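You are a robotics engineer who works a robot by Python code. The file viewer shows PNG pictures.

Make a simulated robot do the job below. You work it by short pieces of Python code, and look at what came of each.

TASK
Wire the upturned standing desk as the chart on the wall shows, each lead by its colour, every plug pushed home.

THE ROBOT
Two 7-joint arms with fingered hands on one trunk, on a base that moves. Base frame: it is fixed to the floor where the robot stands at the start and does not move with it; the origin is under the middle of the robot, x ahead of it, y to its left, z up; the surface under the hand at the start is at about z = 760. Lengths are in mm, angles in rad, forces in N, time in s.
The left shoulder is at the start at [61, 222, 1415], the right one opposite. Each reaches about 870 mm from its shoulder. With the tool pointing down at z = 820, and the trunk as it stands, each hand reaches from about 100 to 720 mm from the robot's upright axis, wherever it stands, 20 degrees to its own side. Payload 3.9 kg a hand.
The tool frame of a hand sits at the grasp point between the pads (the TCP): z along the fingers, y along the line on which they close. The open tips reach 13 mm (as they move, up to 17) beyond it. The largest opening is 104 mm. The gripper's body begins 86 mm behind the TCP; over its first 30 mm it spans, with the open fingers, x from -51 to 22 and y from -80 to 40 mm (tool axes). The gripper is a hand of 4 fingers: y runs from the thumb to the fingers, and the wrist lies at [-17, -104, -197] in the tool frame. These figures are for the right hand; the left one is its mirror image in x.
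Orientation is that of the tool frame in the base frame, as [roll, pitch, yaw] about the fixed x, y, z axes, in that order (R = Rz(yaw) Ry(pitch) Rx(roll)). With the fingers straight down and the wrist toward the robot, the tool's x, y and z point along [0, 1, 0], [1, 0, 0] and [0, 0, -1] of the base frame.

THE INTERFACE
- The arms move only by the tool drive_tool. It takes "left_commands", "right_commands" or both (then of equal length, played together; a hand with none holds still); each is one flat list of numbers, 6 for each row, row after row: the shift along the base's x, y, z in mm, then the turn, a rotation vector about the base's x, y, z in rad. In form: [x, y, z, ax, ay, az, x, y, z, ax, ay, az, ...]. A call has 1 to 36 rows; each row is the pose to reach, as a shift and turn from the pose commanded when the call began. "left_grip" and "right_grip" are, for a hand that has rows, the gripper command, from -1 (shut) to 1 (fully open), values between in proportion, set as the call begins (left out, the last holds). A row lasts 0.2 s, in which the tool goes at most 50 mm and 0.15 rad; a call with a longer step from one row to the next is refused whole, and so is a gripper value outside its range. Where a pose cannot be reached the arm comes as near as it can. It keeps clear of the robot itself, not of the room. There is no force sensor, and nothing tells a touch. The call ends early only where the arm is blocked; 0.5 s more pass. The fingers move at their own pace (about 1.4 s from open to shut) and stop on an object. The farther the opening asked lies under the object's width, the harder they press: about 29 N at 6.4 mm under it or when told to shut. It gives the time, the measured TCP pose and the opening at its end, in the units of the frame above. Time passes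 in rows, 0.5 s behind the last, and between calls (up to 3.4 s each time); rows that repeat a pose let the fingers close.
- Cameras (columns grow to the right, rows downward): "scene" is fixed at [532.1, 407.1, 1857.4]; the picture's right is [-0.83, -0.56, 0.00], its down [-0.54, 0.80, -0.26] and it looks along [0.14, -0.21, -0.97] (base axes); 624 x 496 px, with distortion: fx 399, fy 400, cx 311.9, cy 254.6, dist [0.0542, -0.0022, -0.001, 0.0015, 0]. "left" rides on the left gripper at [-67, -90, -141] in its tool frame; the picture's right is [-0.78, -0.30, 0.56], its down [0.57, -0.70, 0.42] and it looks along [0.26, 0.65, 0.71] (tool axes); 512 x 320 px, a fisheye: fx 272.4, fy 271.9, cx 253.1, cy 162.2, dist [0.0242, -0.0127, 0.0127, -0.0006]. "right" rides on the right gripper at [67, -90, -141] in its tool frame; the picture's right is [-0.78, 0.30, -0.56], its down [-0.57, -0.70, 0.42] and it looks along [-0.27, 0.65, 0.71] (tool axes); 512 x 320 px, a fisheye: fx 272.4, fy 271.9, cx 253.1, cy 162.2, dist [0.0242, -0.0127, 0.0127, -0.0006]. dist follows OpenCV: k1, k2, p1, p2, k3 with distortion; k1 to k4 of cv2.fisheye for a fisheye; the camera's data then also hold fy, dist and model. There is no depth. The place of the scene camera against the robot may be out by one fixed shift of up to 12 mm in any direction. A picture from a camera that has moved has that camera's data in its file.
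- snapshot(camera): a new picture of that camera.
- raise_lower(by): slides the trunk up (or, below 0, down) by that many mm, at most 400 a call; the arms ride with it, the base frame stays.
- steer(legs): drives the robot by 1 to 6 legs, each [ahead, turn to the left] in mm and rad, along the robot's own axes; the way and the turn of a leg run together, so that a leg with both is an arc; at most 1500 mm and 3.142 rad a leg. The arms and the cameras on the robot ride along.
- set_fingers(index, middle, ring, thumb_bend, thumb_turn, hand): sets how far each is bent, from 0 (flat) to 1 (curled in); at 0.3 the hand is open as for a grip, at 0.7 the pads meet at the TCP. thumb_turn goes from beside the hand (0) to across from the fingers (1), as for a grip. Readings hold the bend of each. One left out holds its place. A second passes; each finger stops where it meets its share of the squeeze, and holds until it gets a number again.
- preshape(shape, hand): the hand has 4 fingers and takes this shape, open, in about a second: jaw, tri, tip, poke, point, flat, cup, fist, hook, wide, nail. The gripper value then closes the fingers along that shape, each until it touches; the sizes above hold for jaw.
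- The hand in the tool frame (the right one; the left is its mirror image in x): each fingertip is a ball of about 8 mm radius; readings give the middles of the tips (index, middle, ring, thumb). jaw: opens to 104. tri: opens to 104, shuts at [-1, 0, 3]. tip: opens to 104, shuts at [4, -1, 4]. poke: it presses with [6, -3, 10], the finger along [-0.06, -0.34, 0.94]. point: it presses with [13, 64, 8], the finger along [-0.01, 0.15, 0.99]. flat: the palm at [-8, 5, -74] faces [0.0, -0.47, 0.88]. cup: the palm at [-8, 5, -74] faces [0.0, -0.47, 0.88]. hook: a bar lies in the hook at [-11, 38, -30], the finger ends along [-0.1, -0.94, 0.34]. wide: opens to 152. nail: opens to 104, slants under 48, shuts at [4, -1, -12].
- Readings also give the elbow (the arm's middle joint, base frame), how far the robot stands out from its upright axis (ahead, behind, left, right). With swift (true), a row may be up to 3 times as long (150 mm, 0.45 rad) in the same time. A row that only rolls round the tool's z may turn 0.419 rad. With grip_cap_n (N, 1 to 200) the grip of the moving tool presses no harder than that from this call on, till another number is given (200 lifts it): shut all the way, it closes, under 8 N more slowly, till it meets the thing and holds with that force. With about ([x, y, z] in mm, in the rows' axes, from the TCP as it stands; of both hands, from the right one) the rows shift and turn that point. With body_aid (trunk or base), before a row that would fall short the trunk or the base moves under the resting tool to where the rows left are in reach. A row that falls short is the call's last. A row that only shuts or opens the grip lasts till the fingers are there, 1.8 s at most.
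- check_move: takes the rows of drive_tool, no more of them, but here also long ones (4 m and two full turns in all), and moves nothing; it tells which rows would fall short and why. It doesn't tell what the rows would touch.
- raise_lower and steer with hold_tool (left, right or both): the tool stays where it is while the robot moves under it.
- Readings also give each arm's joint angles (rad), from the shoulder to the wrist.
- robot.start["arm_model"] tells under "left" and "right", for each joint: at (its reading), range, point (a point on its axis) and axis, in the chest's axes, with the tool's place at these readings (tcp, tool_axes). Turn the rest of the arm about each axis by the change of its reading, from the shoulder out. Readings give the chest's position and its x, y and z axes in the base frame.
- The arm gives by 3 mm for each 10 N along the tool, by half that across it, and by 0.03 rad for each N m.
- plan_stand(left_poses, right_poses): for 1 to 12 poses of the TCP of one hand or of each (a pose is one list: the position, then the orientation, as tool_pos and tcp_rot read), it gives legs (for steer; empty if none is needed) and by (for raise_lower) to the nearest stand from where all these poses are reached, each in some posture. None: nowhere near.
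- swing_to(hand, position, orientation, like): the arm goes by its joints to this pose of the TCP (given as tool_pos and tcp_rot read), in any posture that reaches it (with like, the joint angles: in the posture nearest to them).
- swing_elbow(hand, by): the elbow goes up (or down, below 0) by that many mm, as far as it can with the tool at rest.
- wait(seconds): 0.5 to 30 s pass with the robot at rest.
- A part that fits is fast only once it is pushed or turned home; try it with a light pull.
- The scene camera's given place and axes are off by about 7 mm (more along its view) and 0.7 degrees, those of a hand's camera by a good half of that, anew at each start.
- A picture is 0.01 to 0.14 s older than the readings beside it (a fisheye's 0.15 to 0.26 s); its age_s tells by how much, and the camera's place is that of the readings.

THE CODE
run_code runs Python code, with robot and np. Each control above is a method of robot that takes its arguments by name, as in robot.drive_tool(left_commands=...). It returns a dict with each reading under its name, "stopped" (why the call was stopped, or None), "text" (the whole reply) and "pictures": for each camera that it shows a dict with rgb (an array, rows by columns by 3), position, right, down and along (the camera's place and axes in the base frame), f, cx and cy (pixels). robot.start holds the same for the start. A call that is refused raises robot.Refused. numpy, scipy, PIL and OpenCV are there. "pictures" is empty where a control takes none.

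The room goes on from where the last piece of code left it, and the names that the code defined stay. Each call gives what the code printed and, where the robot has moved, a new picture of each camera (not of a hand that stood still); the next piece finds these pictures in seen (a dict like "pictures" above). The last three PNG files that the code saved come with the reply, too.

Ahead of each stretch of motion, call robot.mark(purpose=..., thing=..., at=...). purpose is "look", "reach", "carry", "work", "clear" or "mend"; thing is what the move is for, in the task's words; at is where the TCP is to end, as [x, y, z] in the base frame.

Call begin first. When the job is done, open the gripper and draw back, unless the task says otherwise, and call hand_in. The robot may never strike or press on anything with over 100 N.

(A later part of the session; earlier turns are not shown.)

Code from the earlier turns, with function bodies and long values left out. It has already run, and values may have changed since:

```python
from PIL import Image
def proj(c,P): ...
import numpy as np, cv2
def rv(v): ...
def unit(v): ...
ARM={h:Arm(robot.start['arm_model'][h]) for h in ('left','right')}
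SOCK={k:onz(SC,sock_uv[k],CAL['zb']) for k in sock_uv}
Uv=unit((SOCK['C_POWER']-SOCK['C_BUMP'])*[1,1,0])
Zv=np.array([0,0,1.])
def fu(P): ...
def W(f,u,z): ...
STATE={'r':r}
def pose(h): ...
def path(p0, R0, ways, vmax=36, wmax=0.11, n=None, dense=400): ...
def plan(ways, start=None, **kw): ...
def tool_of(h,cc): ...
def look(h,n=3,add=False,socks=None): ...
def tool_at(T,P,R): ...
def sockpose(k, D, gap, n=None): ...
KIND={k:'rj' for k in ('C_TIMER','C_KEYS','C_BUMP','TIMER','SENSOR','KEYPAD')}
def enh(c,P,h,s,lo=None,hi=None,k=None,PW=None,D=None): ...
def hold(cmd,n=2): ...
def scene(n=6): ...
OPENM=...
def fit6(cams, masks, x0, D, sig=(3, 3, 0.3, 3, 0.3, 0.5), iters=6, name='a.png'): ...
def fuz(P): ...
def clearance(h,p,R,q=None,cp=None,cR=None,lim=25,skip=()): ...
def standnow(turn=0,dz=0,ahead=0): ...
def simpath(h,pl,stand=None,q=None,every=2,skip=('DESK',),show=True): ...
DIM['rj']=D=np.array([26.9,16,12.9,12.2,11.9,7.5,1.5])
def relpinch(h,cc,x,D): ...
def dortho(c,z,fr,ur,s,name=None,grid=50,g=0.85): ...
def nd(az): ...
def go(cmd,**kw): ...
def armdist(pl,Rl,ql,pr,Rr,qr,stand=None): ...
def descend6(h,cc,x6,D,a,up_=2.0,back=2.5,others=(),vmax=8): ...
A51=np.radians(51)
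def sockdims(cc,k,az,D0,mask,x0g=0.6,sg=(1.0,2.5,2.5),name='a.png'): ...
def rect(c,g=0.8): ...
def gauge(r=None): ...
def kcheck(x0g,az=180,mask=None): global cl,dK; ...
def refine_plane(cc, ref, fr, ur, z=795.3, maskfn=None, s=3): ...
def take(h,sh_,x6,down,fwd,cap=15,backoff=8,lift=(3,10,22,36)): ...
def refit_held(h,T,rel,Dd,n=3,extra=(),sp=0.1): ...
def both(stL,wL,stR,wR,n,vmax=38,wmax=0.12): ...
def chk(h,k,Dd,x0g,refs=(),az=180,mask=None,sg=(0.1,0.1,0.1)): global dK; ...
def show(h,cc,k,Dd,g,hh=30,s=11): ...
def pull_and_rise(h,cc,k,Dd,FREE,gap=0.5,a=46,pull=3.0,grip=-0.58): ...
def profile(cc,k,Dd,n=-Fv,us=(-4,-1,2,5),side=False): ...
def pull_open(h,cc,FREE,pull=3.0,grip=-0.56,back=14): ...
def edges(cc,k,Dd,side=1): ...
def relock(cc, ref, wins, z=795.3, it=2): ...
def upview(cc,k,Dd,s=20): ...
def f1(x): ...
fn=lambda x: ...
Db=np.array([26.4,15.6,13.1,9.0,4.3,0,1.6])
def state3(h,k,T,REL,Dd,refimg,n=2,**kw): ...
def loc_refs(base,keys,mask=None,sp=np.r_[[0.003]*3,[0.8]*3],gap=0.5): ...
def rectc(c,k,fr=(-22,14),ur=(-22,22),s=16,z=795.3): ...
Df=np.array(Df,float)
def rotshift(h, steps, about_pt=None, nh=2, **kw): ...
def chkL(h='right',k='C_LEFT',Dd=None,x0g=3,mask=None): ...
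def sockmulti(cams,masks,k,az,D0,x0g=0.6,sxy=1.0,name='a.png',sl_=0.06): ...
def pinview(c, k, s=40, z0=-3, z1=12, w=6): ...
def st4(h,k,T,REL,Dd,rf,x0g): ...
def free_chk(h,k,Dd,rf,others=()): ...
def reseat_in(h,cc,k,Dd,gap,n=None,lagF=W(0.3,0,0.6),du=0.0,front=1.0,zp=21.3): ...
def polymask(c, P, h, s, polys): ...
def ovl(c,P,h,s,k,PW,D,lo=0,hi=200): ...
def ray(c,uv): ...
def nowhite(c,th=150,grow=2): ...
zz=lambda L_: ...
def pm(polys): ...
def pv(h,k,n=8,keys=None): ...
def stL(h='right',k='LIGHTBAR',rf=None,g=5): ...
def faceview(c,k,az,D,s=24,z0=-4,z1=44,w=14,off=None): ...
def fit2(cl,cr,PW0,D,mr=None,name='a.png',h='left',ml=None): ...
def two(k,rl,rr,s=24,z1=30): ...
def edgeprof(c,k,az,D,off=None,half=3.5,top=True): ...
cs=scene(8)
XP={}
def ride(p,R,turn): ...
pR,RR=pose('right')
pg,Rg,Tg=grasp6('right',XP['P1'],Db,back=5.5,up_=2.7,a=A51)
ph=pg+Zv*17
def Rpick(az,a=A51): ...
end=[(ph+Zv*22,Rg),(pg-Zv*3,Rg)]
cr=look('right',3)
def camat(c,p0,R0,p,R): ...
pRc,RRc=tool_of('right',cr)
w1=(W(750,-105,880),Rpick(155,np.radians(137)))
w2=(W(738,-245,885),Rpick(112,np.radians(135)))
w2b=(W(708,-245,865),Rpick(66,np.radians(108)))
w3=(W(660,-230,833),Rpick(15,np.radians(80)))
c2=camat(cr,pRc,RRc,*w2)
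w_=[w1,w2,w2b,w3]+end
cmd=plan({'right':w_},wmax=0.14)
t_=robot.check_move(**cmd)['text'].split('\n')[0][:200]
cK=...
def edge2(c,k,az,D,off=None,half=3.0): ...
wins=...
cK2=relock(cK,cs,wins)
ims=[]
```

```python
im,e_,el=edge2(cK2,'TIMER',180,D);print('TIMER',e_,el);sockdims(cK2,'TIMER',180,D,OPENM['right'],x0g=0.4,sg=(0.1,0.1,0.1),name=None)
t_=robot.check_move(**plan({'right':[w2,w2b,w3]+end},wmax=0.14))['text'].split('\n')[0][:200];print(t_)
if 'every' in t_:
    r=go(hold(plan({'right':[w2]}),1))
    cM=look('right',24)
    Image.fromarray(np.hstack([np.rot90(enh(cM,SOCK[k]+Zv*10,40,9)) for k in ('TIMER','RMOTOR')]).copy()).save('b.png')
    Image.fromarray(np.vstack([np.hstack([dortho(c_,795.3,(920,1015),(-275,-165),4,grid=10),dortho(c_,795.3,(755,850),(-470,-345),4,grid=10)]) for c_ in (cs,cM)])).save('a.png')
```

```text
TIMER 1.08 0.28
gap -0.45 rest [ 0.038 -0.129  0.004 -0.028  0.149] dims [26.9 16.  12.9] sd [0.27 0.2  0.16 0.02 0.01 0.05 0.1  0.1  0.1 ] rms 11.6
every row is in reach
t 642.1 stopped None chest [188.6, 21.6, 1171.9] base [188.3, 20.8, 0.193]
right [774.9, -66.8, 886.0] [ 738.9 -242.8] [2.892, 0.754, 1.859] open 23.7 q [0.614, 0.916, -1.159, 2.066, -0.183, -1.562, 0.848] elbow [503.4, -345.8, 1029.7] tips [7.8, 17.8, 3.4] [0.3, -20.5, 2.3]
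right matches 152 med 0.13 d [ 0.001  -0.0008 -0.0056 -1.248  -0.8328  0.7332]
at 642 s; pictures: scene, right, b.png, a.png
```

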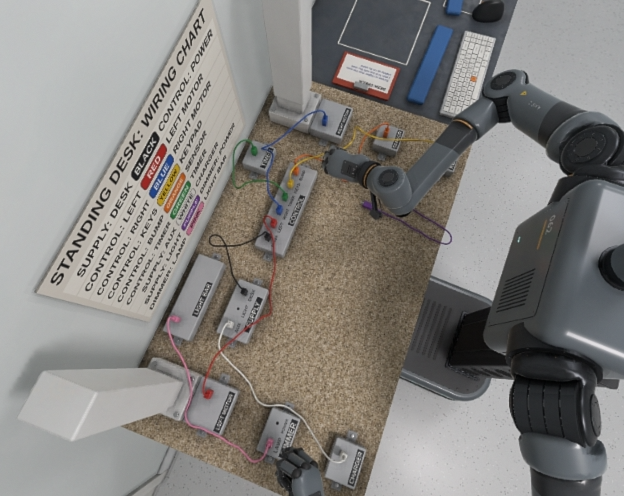

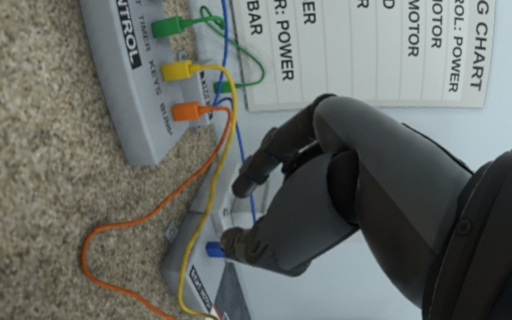

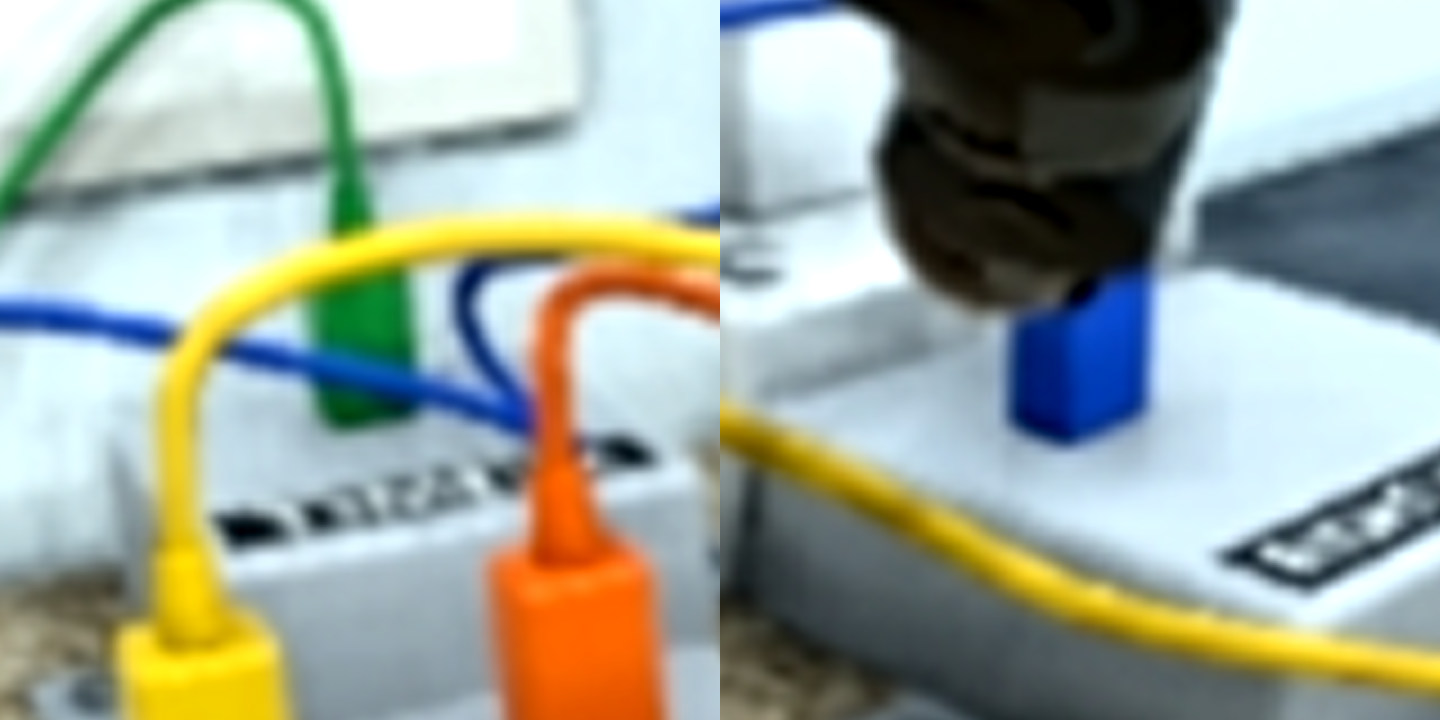

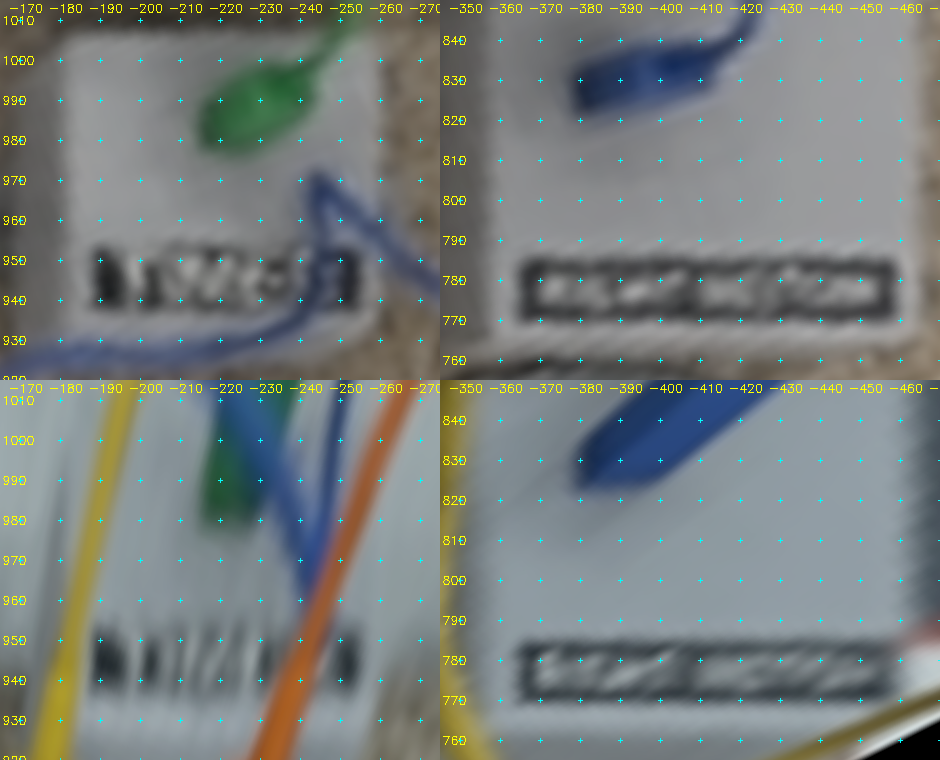

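```python
ims=[]
cT=relock(cM,cs,[((932,958),(-228,-186))]);im,e_,el=edge2(cT,'TIMER',180,D);ims.append(im);print('TIMER',e_,el)
cT1=relock(cK,cs,[((932,958),(-235,-195))]);im,e_,el=edge2(cT1,'TIMER',180,D);ims.append(im);print('TIMER (first halt)',e_,el)
cR_=relock(cM,cs,[((765,790),(-410,-360)),((765,790),(-455,-405))])
im,e_,el=edge2(cR_,'RMOTOR',180,Df);ims.append(im);print('RMOTOR front',e_,el)
im,e_,el=edge2(cR_,'RMOTOR',90,Df,off=9.7);ims.append(im);print('RMOTOR side',e_,el)
sockdims(cR_,'RMOTOR',180,Df,OPENM['right'],x0g=0.4,sg=(0.1,0.1,0.1),name='a.png')
cC=relock(cM,cs,[((797,820),(-160,-110)),((822,838),(-215,-150))])
for k in ('C_KEYS','C_BUMP'): im,e_,el=edge2(cC,k,180,D);ims.append(im);print(k,e_,el)
Image.fromarray(np.hstack(ims)).save('b.png')
```

```text
win -0.08 0.28 0.86
TIMER 1.17 0.34
  win 0.78 -0.52 0.59
TIMER (first halt) 1.5 0.28
  win -0.45 0.88 0.92
  win -0.45 -0.25 0.92
RMOTOR front 1.17 0.39
RMOTOR side 1.33 0.39
gap 1.06 rest [-0.259 -0.158 -0.011  0.022 -0.037] dims [27.  19.4 12.9] sd [0.14 0.14 0.16 0.01 0.01 0.02 0.1  0.1  0.09] rms 4.6
  win -0.25 0.08 0.79
  win -0.45 0.25 0.81
C_KEYS 1.58 0.55
C_BUMP 1.42 0.52
at 642 s; pictures: a.png, b.png
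```

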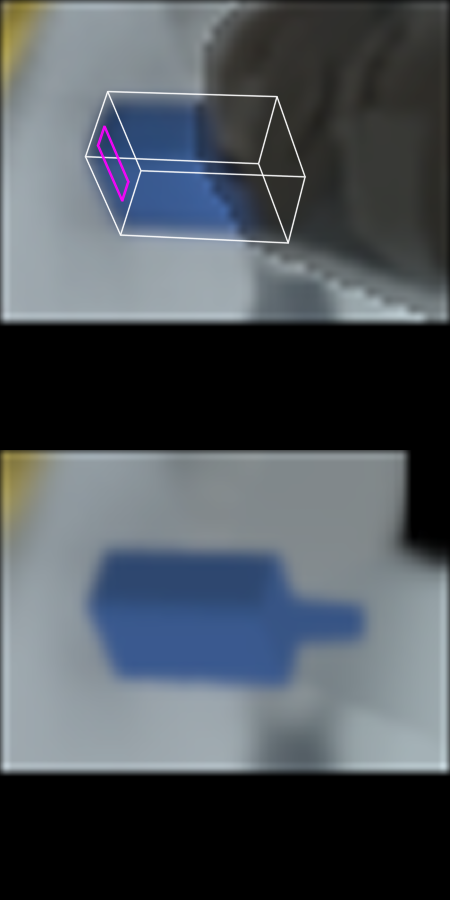

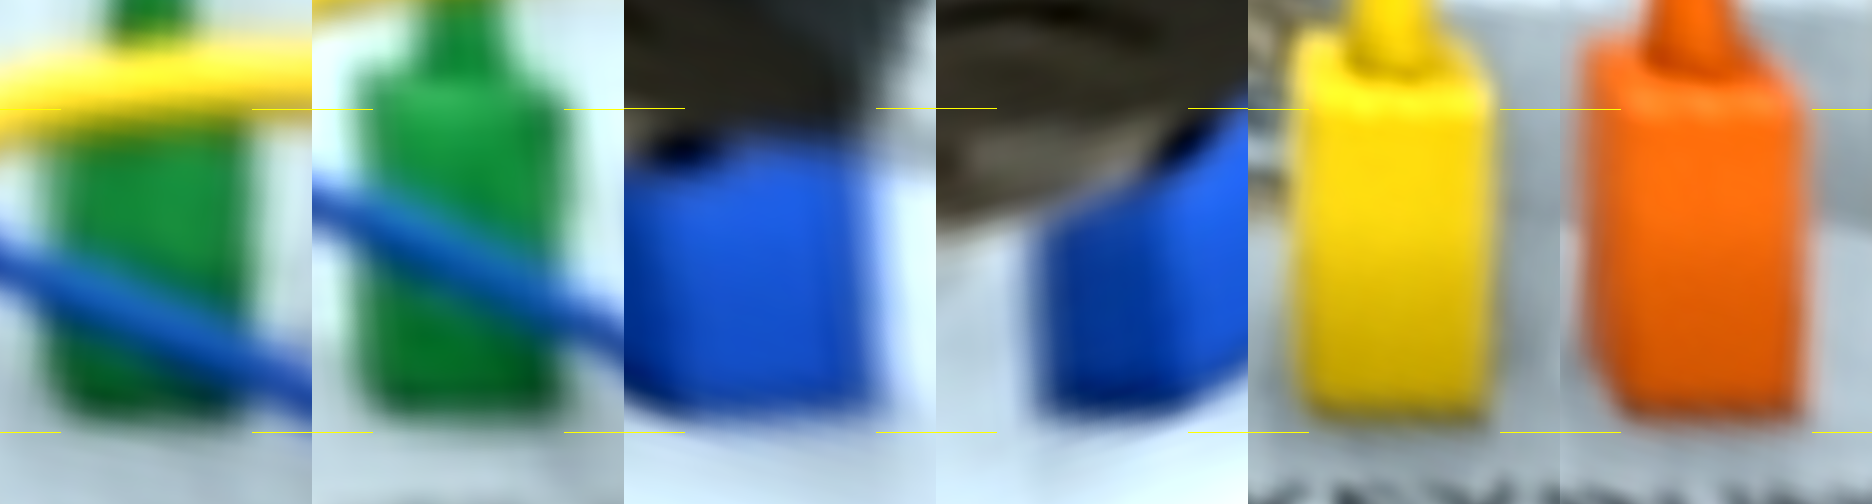

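```python
pRc,RRc=tool_of('right',cM)
t_=robot.check_move(**plan({'right':[w2b,w3]+end},start={'right':(pRc,RRc)},wmax=0.13))['text'].split('\n')[0][:200];print(t_)
if 'every' in t_:
    r=go(hold(plan({'right':[w2b,w3,(ph+Zv*22,Rg),(ph,Rg)]},start={'right':(pRc,RRc)},wmax=0.13),2))
    cc=look('right',16);cS=cc
    xb=fit6([cc,cs],[OPENM['right'],None],XP['P1'],Db,sig=(3,3,0.3,0.3,0.03,0.03))
    print(fu(np.r_[xb[:2],0]),np.degrees(xb[2]-0.231));relpinch('right',cc,xb,Db)
    Image.fromarray(np.hstack([enh(cc,SOCK[k]+Zv*10,36,7) for k in ('RMOTOR','SENSOR','KEYPAD')])).save('b.png')
```

```text
every row is in reach
t 647.0 stopped None chest [188.5, 21.8, 1172.4] base [188.3, 20.9, 0.193]
right [641.8, -52.9, 785.5] [ 612.5 -198.7] [-2.972, -0.655, -0.157] open 23.7 q [-0.25, -0.002, -0.702, 1.88, -0.946, -1.709, 2.571] elbow [247.6, -174.5, 889.3] tips [7.8, 17.8, 3.4] [0.3, -20.5, 2.3]
right matches 247 med 0.11 d [-0.0009 -0.0009  0.0002 -0.8907  0.7037 -0.7473]
fit [652.54 -51.89   0.16   0.04   0.     0.  ] sd [0.12 0.13 0.01 0.25 0.02 0.02] rms [8.56, 8.57]
[ 623.2 -200.2] -4.322765746118578
pinch rel plug [-4.74  0.91 20.41] height 27.0 ball line [-0.012 -1.    -0.006]
at 647 s; pictures: scene, right, a.png, b.png
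```

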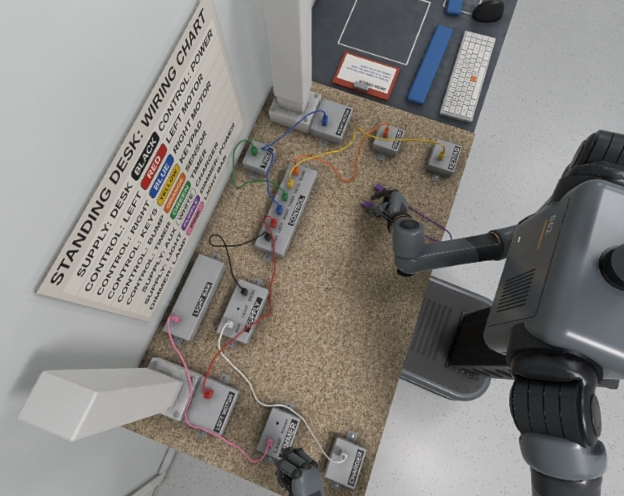

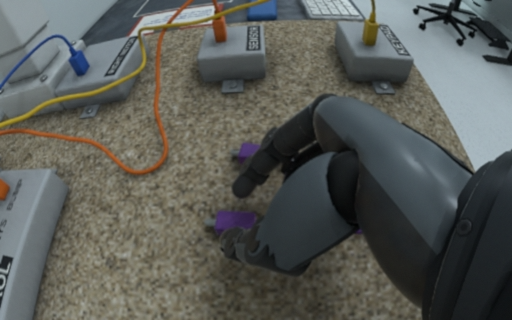

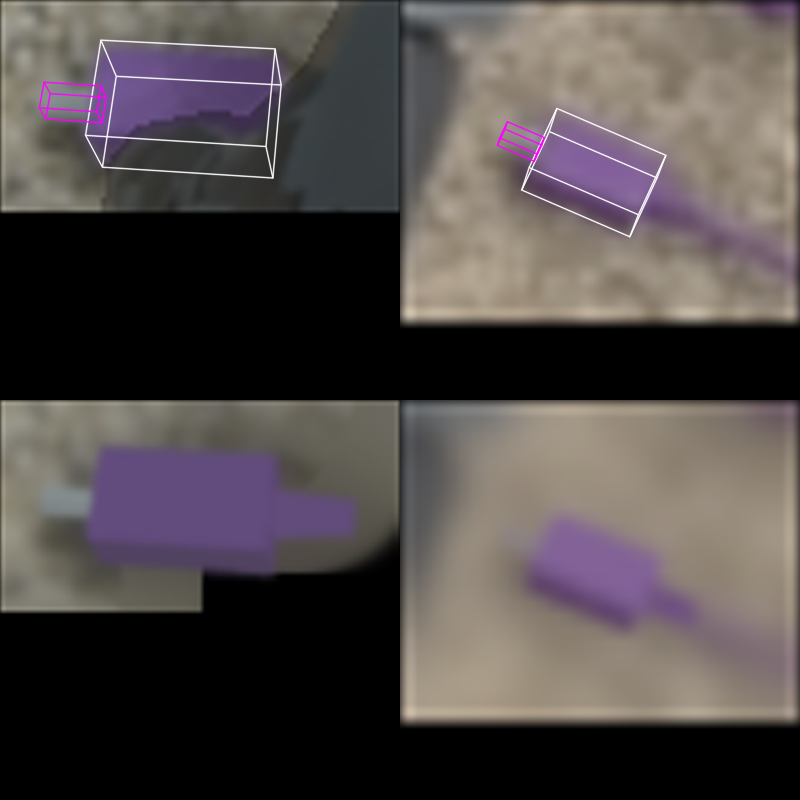

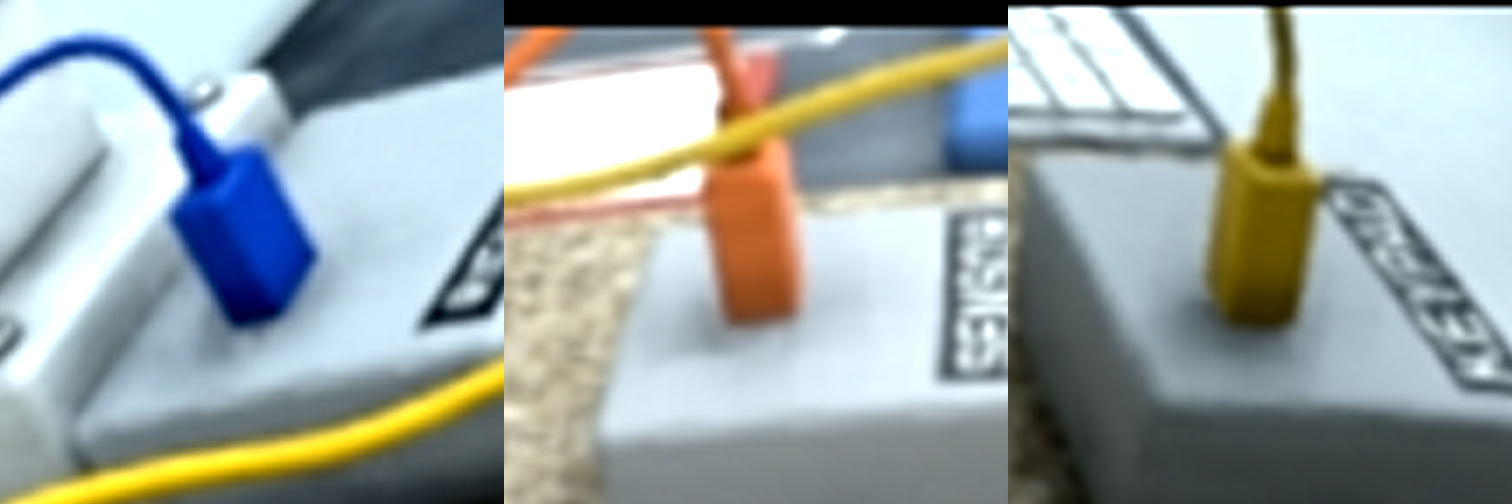

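```python
ims=[]
Image.fromarray(np.vstack([np.hstack([dortho(c_,795.3,(590,680),(-455,-360),4,grid=10),dortho(c_,795.3,(420,510),(-440,-345),4,grid=10)]) for c_ in (cs,cS)])).save('a.png')
for k,wn,Dd in (('SENSOR',[((597,622),(-445,-372))],D),('KEYPAD',[((427,452),(-432,-358))],D),('RMOTOR',[((765,790),(-420,-360))],Df)):
    for c_ in (cS,relock(cS,cs,wn)):
        im,e_,el=edge2(c_,k,90,Dd,off=Dd[1]/2);print(k,e_,el,end=' ')
        sockdims(c_,k,180,Dd,None,x0g=0.4,sg=(0.1,0.1,0.1),name=None)
    ims.append(im)
Image.fromarray(np.hstack(ims)).save('b.png')
```

```text
win 1.98 -3.12 0.18
SENSOR 1.25 0.52 gap 0.88 rest [-0.013 -0.038  0.012  0.018 -0.036] dims [26.9 16.  12.9] sd [0.23 0.11 0.19 0.01 0.02 0.02 0.1  0.1  0.09] rms 12.0
SENSOR 1.25 0.52 gap 0.88 rest [-0.013 -0.038  0.012  0.018 -0.036] dims [26.9 16.  12.9] sd [0.23 0.11 0.19 0.01 0.02 0.02 0.1  0.1  0.09] rms 12.0
  win 1.88 3.12 0.22
KEYPAD 0.92 0.51 gap -0.58 rest [ 0.128 -0.153 -0.026 -0.008  0.064] dims [26.8 16.  12.8] sd [0.17 0.11 0.17 0.01 0.01 0.02 0.09 0.1  0.09] rms 8.7
KEYPAD 0.92 0.51 gap -0.58 rest [ 0.128 -0.153 -0.026 -0.008  0.064] dims [26.8 16.  12.8] sd [0.17 0.11 0.17 0.01 0.01 0.02 0.09 0.1  0.09] rms 8.7
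  win -0.45 0.18 0.95
RMOTOR 0.92 0.43 gap 0.16 rest [-0.145 -0.215  0.006  0.029 -0.023] dims [26.9 19.4 12.8] sd [0.16 0.15 0.16 0.01 0.01 0.02 0.09 0.09 0.09] rms 6.9
RMOTOR 1.0 0.43 gap 0.43 rest [ 0.049 -0.065  0.012  0.036 -0.007] dims [26.9 19.4 12.8] sd [0.16 0.14 0.16 0.01 0.01 0.02 0.09 0.09 0.09] rms 6.9
at 647 s; pictures: a.png, b.png
```

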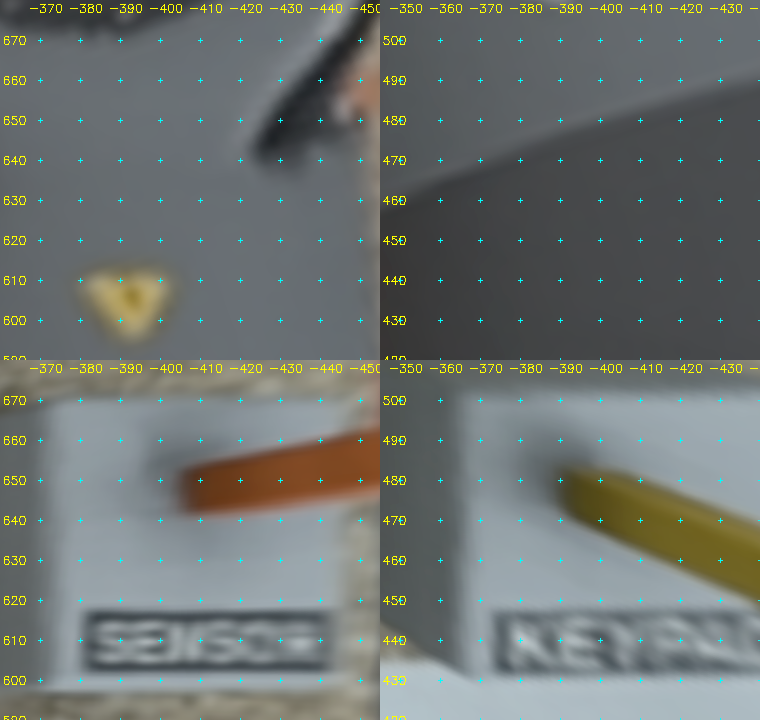

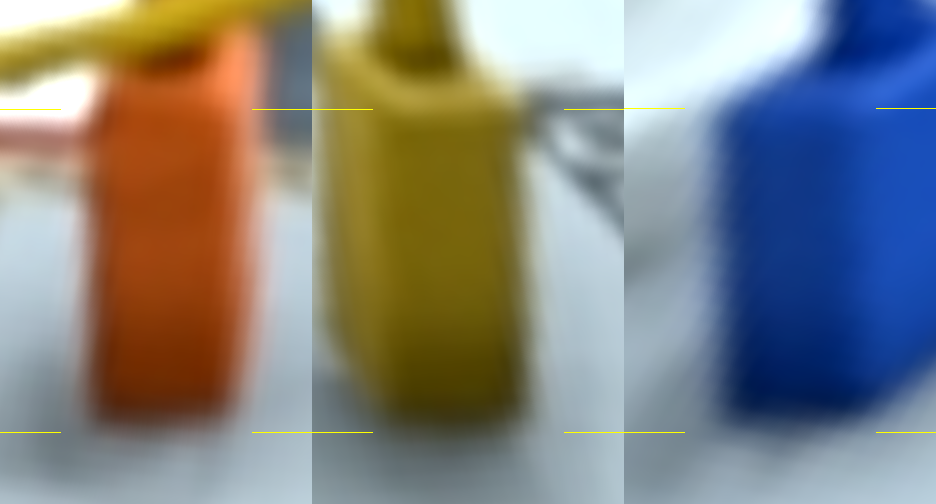

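```python
cs3=scene(8)
for k,wn,Dd in (('SENSOR',[((597,622),(-450,-375))],D),('KEYPAD',[((427,452),(-432,-366))],D)):
    c_=relock(cS,cs3,wn);im,e_,el=edge2(c_,k,90,Dd,off=Dd[1]/2);print(k,e_,el,end=' ')
    sockdims(c_,k,180,Dd,None,x0g=0.4,sg=(0.1,0.1,0.1),name=None)
cc,xb,T3,sh_,rel_=descend6('right',cS,xb,Db,A51,up_=2.5,back=5.0)
print(np.round(fuz(sh_),2))
```

```text
win -0.25 0.42 0.73
SENSOR 1.42 0.52 gap 1.15 rest [ 0.176 -0.007  0.009  0.022 -0.03 ] dims [26.9 16.  12.9] sd [0.24 0.12 0.19 0.01 0.02 0.02 0.1  0.1  0.09] rms 12.0
  win 0.12 0.28 0.83
KEYPAD 1.08 0.51 gap -0.46 rest [ 0.18  -0.192 -0.026 -0.011  0.065] dims [26.8 16.  12.8] sd [0.19 0.11 0.17 0.01 0.01 0.02 0.09 0.1  0.09] rms 8.7
t 648.5 stopped None chest [188.4, 21.8, 1172.4] base [188.3, 20.9, 0.193]
right [639.4, -53.9, 769.6] [ 610.  -199.2] [-2.976, -0.669, -0.141] open 23.8 q [-0.267, 0.017, -0.703, 1.847, -0.948, -1.658, 2.613] elbow [244.2, -179.7, 888.1] tips [7.8, 17.8, 3.4] [0.4, -20.2, 2.8]
right matches 249 med 0.11 d [-0.0019 -0.0007 -0.0015 -1.2429  0.2823 -0.2305]
fit [652.41 -51.77   0.15   0.13   0.02   0.01] sd [0.11 0.12 0.01 0.22 0.01 0.01] rms [4.97]
pinch rel plug [-5.7  0.4  3.5] height 10.28 ball line [ 0.01  -1.     0.011]
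[-0.03 -0.41 -0.  ]
at 649 s; pictures: scene, right, a.png, b.png
```

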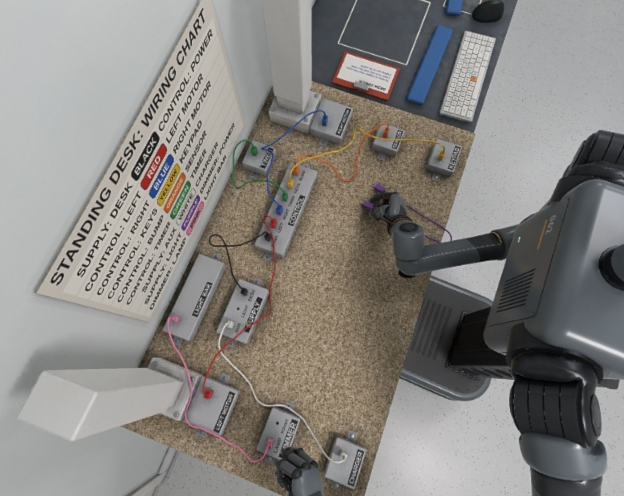

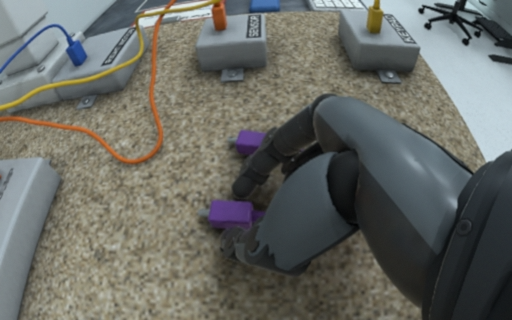

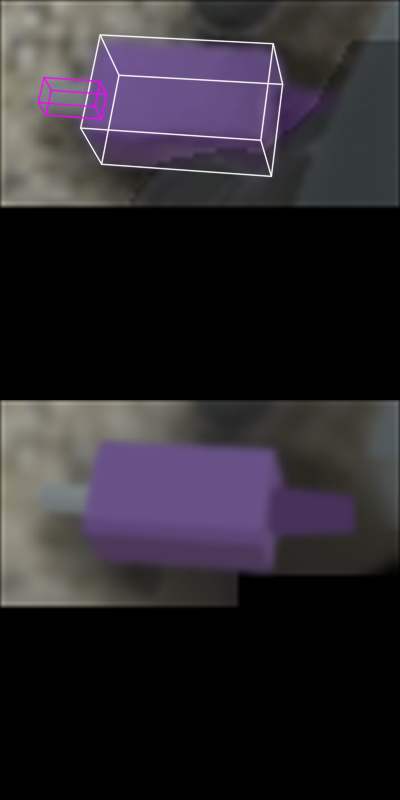

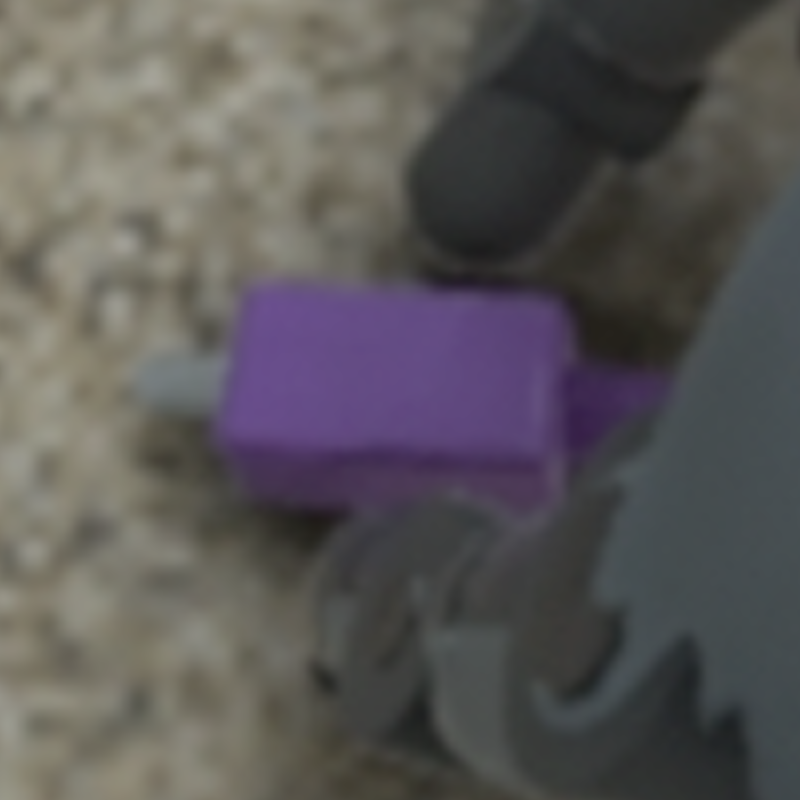

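```python
robot.mark(purpose='carry',thing='purple plug to the supply LIGHT socket',at=(SOCK['S_LIGHT']+Zv*40).tolist())
r=take('right',sh_*0.85,xb,1.8,0.3,cap=15,backoff=4)
cc,TU,PW=refit_held('right',T3,np.array([4.5,-0.4,-3.]),Db)
```

```text
t 649.2 stopped None chest [187.7, 22.4, 1173.6] base [188.2, 20.8, 0.193]
right [639.6, -54.1, 769.5] [ 610.1 -199.4] [-2.971, -0.673, -0.142] open 24.0 q [-0.267, 0.017, -0.702, 1.847, -0.946, -1.653, 2.615] elbow [244.2, -179.7, 888.1] tips [7.8, 17.8, 3.4] [0.4, -20.2, 2.8]
t 651.3 stopped None chest [187.3, 20.1, 1175.0] base [188.3, 20.9, 0.193]
right [637.4, -55.1, 803.2] [ 607.8 -199.9] [-2.977, -0.666, -0.139] open 9.3 q [-0.262, 0.01, -0.717, 1.941, -0.962, -1.728, 2.536] elbow [238.3, -176.5, 888.3] tips [8.3, 11.2, 4.3] [0.5, -16.1, 2.9]
right matches 238 med 0.1 d [-0.0038  0.0008 -0.0004 -0.095  -0.0962  0.0644]
in hand change [-0.492  0.041  0.008 -0.018  0.017  0.042] sd [0.072 0.09  0.156 0.014 0.012 0.007] rms [9.3]
rel [ 4.04 -0.48 -2.93]
in hand change [-0.523 -0.065 -0.016 -0.026  0.033 -0.008] sd [0.07  0.091 0.161 0.014 0.011 0.006] rms [9.0]
rel [ 4.08 -0.36 -2.9 ]
in hand change [-0.289 -0.204 -0.174 -0.018 -0.014  0.009] sd [0.073 0.094 0.159 0.014 0.011 0.006] rms [9.0]
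rel [ 4.16 -0.59 -3.24]
[[ 0.998 -0.04  -0.058]
 [ 0.038  0.999 -0.024]
 [ 0.059  0.021  0.998]] tool-plug angle 47.6
at 651 s; pictures: scene, right, a.png, b.png
```

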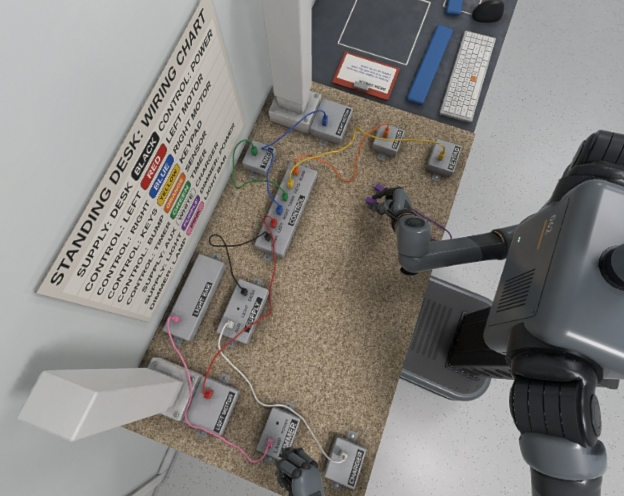

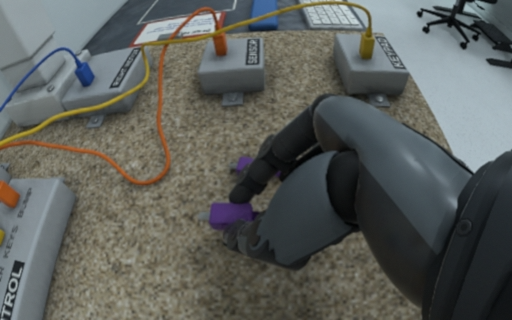

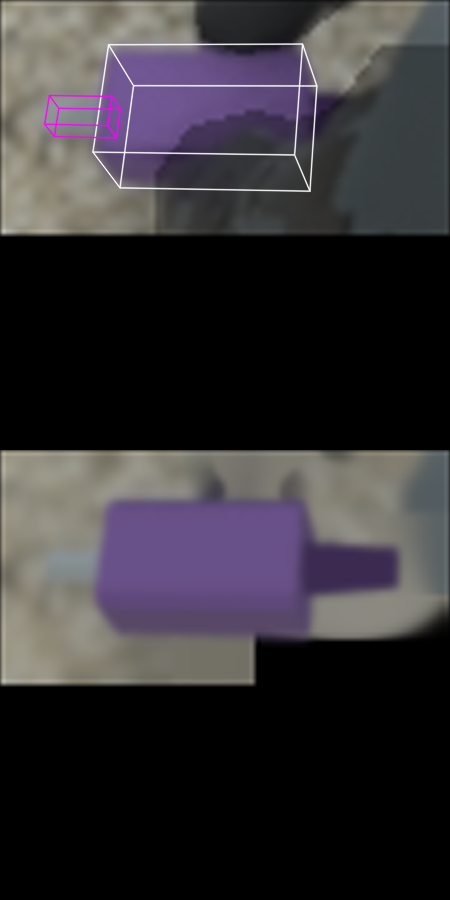

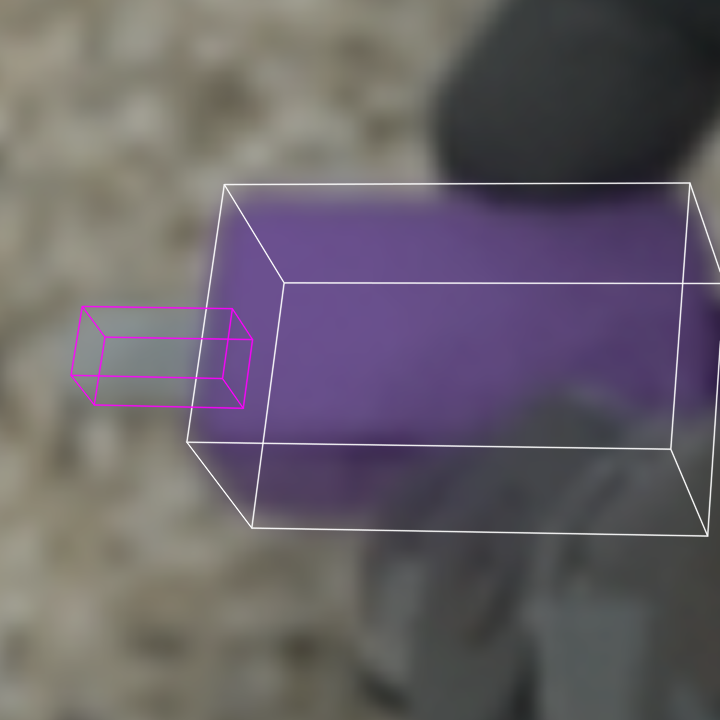

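```python
RELU=np.array([4.1,-0.45,-3.0]);pR,RR=tool_of('right',cc)
cl=look('left',3);pL,RL=tool_of('left',cl);print(np.round(fuz(pL)),np.round(fuz(pL-pose('left')[0]),1))
pH,RH=tool_at(TU,*sockpose('S_LIGHT',Db,11,n=nd(180)))
VV={'direct':[(W(650,-185,850),Rpick(25,np.radians(80))),(W(705,-130,880),Rpick(85,np.radians(115))),(W(765,30,905),Rpick(145,np.radians(135))),(W(830,190,895),RH),(pH+Zv*22,RH),(pH,RH)]}
for k_,w_ in VV.items():
    cmd=plan({'right':w_},start={'right':(pR,RR)},wmax=0.125,vmax=40);n=len(cmd['right_commands'])//6
    print(k_,n,robot.check_move(**cmd)['text'].split('\n')[0][:200] if n<=36 else 'long')
qR=simpath('right',path(pR,RR,w_,wmax=0.125,vmax=40),every=3,skip=('DESK','SUPPLY'))
cp,cR=standnow()
for az,pw in ((150,W(735,375,905)),(140,W(745,365,900))):
    Rw=rv(Zv*np.radians(az-180))@RL;c2=camat(cl,pL,RL,pw,Rw)
    q,e=ARM['left'].ik(cR.T@(pw-cp),cR.T@Rw,np.array(STATE['r']['left_joint angles']),it=60,null=0.02)
    print(az,'cam',np.round(fuz(c2['position'])),np.round(proj(c2,SOCK['S_LIGHT'])),np.round(proj(c2,SOCK['S_LIGHT']+Zv*40)),np.round(q,2),round(e),armdist(pw,Rw,q,pH,RH,qR),clearance('left',pw,Rw,q,cp,cR,lim=50))
```

```text
left matches 164 med 0.09 d [-0.0004  0.0039  0.      1.2727  2.622  -2.004 ]
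[604. 479. 911.] [-1.1  3.2 -1.7]
direct 33 right hand would fall short: row 31 (row 31: the arm would meet the robot's body; short by 26.0 mm and 4.957 rad; another posture of the arm reaches the last pose; with body_aid the robot looks for a 
0 [ 612. -199.  808.] [-0.28 -0.07 -0.68  1.93 -1.   -1.68  2.42] e 0 elb [ 193. -207.  892.] {}
3 [ 633. -193.  834.] [-0.14 -0.14 -0.59  1.94 -0.93 -1.79  1.94] e 0 elb [ 236. -192.  890.] {}
6 [ 653. -183.  852.] [ 0.03 -0.18 -0.52  1.88 -0.86 -1.89  1.54] e 0 elb [ 286. -184.  894.] {}
9 [ 670. -171.  863.] [ 0.12 -0.14 -0.55  1.83 -0.85 -1.86  1.25] e 0 elb [ 307. -194.  895.] {}
12 [ 687. -156.  871.] [ 0.19 -0.11 -0.6   1.78 -0.83 -1.82  0.96] e 0 elb [ 326. -202.  898.] {}
15 [ 703. -134.  879.] [ 0.26 -0.08 -0.65  1.73 -0.77 -1.77  0.68] e 0 elb [ 344. -207.  903.] {}
18 [ 719. -100.  889.] [ 0.27 -0.01 -0.75  1.77 -0.72 -1.62  0.49] e 0 elb [ 348. -224.  902.] {}
21 [737. -48. 899.] [ 0.33  0.05 -0.85  1.78 -0.63 -1.45  0.33] e 0 elb [ 363. -239.  906.] {}
24 [760.  17. 905.] [ 0.45  0.09 -0.94  1.72 -0.49 -1.26  0.18] e 0 elb [ 393. -247.  920.] {}
27 [795. 111. 903.] [ 0.64  0.07 -0.99  1.52 -0.26 -0.95  0.07] e 0 elb [ 438. -232.  950.] {}
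30 [840. 203. 881.] [ 0.89 -0.04 -1.07  1.09 -0.02 -0.54 -0.01] e 0 elb [ 480. -185.  998.] {}
32 [845. 210. 839.] [ 0.88 -0.13 -1.08  0.88 -0.14 -0.4   0.08] e 0 elb [ 470. -163.  996.] {'P_S_DESK': ('th1', 16), 'Q_S_DESK': ('th2', 11), 'P_S_AUX': ('idx1', 14), 'Q_S_AUX': ('idx2', 5)}
150 cam [623. 510. 928.] [310. 202.] [283. 200.] [ 0.09  1.26 -0.33  1.19 -0.53  1.3   0.5 ] 0 (111, 'idx1', 'palmI') {}
140 cam [659. 518. 923.] [308. 224.] [280. 223.] [ 0.32  1.2  -0.5   0.98 -0.58  1.51  0.42] 0 (100, 'idx1', 'palmI') {}
at 651 s; pictures: scene
```

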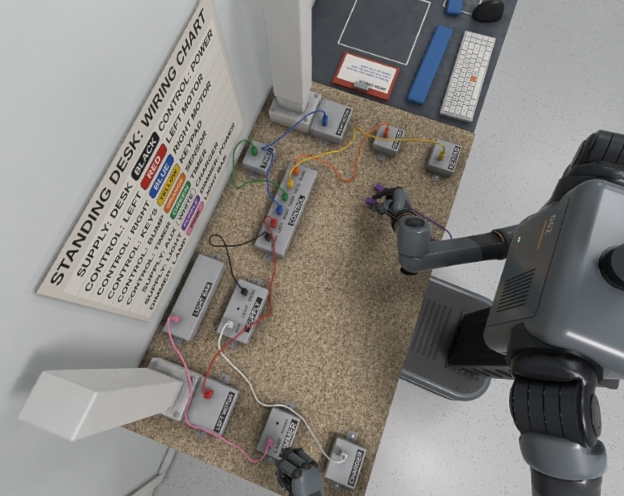

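```python
tail=[(W(830,190,895),RH),(pH+Zv*22,RH),(pH,RH),(pH-Zv*28,RH)]
VV={'rev':[(W(655,-220,840),Rpick(18,np.radians(80))),(W(705,-225,870),Rpick(68,np.radians(108))),(W(735,-190,890),Rpick(115,np.radians(132))),(W(765,-20,905),Rpick(165,np.radians(137)))]+tail,
 'mid':[(W(640,-195,850),Rpick(30,np.radians(70))),(W(680,-160,885),Rpick(95,np.radians(100))),(W(745,0,910),Rpick(165,np.radians(130)))]+tail,
 'near':[(W(620,-195,850),Rpick(40,np.radians(60))),(W(640,-140,890),Rpick(110,np.radians(90))),(W(720,30,915),Rpick(175,np.radians(125)))]+tail,
 'near2':[(W(625,-195,850),Rpick(25,np.radians(80))),(W(650,-150,890),Rpick(100,np.radians(115))),(W(690,-20,915),Rpick(180,np.radians(135)))]+tail}
for k_,w_ in VV.items():
    cmd=plan({'right':w_},start={'right':(pR,RR)},wmax=0.145,vmax=48);n=len(cmd['right_commands'])//6
    print(k_,n,robot.check_move(**cmd)['text'].split('\n')[0][:200] if n<=36 else 'long')
```

```text
rev 32 right hand would fall short: row 29 (row 29: the arm would meet the robot's body; short by 36.0 mm and 4.695 rad; another posture of the arm reaches the last pose; with body_aid the robot looks for a 
mid 31 right hand would fall short: row 28 (row 28: the arm would meet the robot's body; short by 34.0 mm and 4.468 rad; another posture of the arm reaches the last pose; with body_aid the robot looks for a 
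near 31 right hand would fall short: row 26 (row 26: the arm would meet the robot's body; short by 29.0 mm and 3.787 rad; another posture of the arm reaches the last pose; with body_aid the robot looks for a 
near2 34 right hand would fall short: row 26 (row 26: the arm would meet the robot's body; short by 17.0 mm and 3.822 rad; another posture of the arm reaches the last pose; with body_aid the robot looks for a
at 651 s; pictures: scene
```

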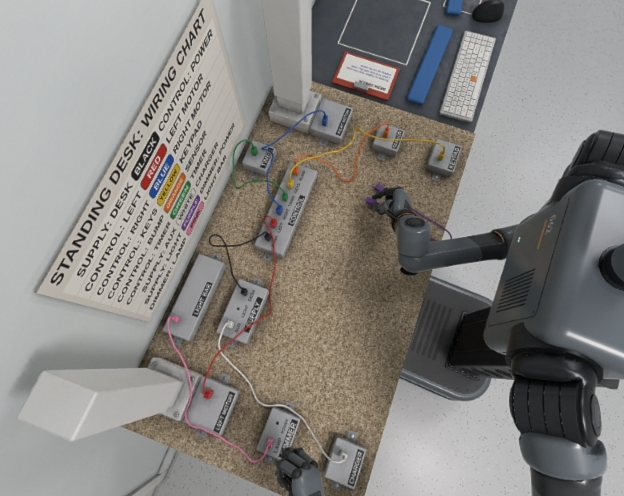

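```python
pM=W(755,-45,905);RM=rv(Zv*-0.27)@RH
w_=[(W(650,-190,850),Rpick(25,np.radians(80))),(W(705,-140,882),Rpick(88,np.radians(116))),(pM,RM)]
cmd=hold(plan({'right':w_},start={'right':(pR,RR)},wmax=0.125,vmax=40),1);print(len(cmd['right_commands'])//6)
r=go(cmd)
cs4=scene(4);dortho(cs4,765,(340,900),(-400,300),1.6,name='c.png');
```

```text
30
t 657.8 stopped None chest [187.4, 20.1, 1175.4] base [188.2, 20.9, 0.193]
right [744.8, 128.5, 906.9] [754.4 -45.8] [2.822, 0.783, 2.704] open 9.3 q [0.534, 0.721, -1.063, 2.054, -0.173, -0.866, 0.253] elbow [490.1, -307.2, 988.9] tips [7.8, 11.0, 4.0] [1.6, -15.2, 2.3]
at 658 s; pictures: scene, right, c.png
```

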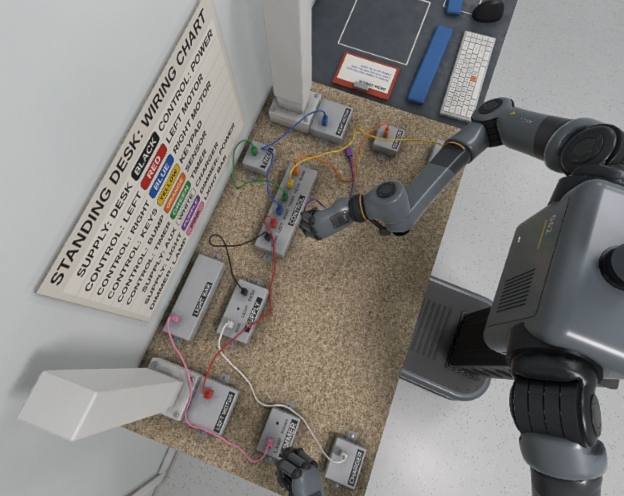

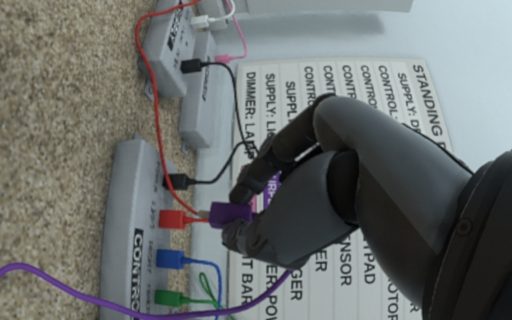

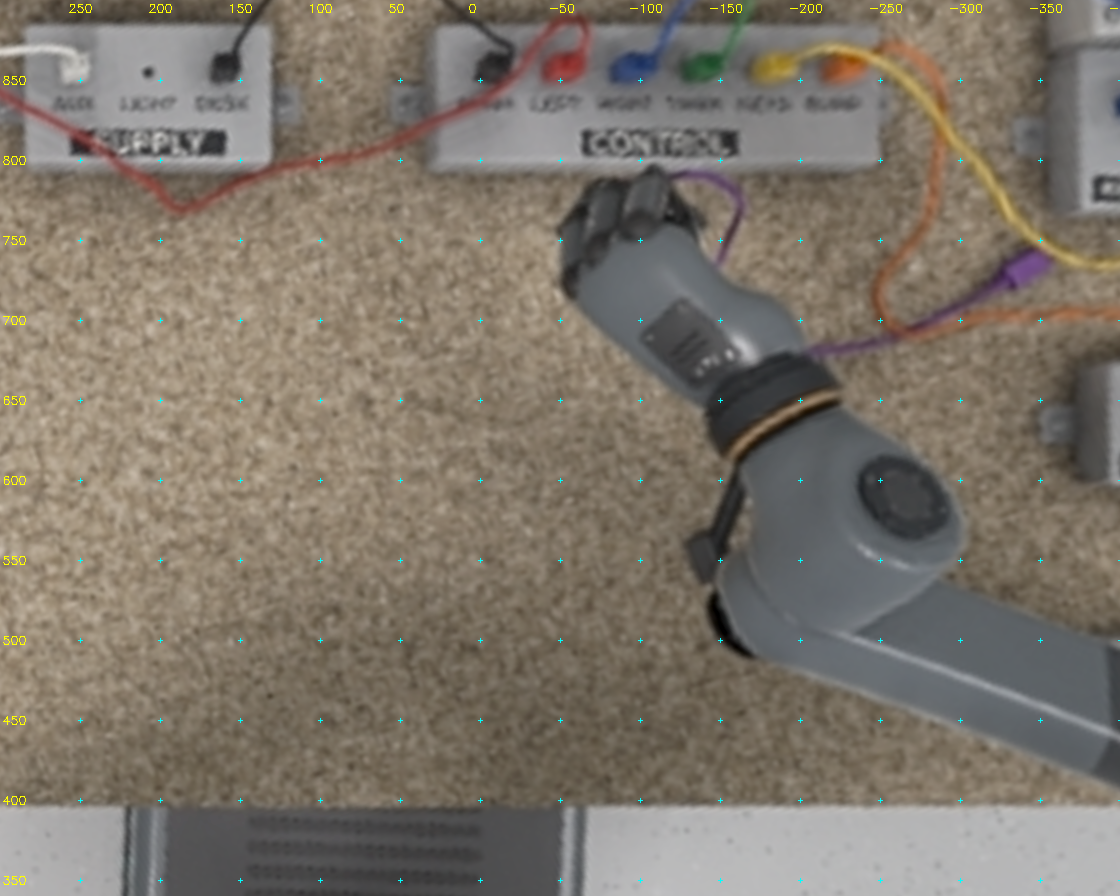

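```python
cs4=scene(30)
dortho(cs4,762,(650,790),(-400,-190),6,name='c.png',grid=0)
cc=look('right',6);Image.fromarray(cv2.resize(cc['rgb'].astype(np.uint8),None,fx=2.5,fy=2.5,interpolation=cv2.INTER_CUBIC)).save('a.png')
cl=look('left',16);print(proj(cl,W(700,-270,762)))
```

```text
right matches 143 med 0.09 d [-0.0014  0.0015 -0.0022 -0.6656 -0.5743 -0.2082]
left matches 166 med 0.09 d [-0.0005  0.0039  0.0001  1.116   2.3733 -2.0282]
[304.80813456 -27.80898933]
at 658 s; pictures: c.png, a.png
```

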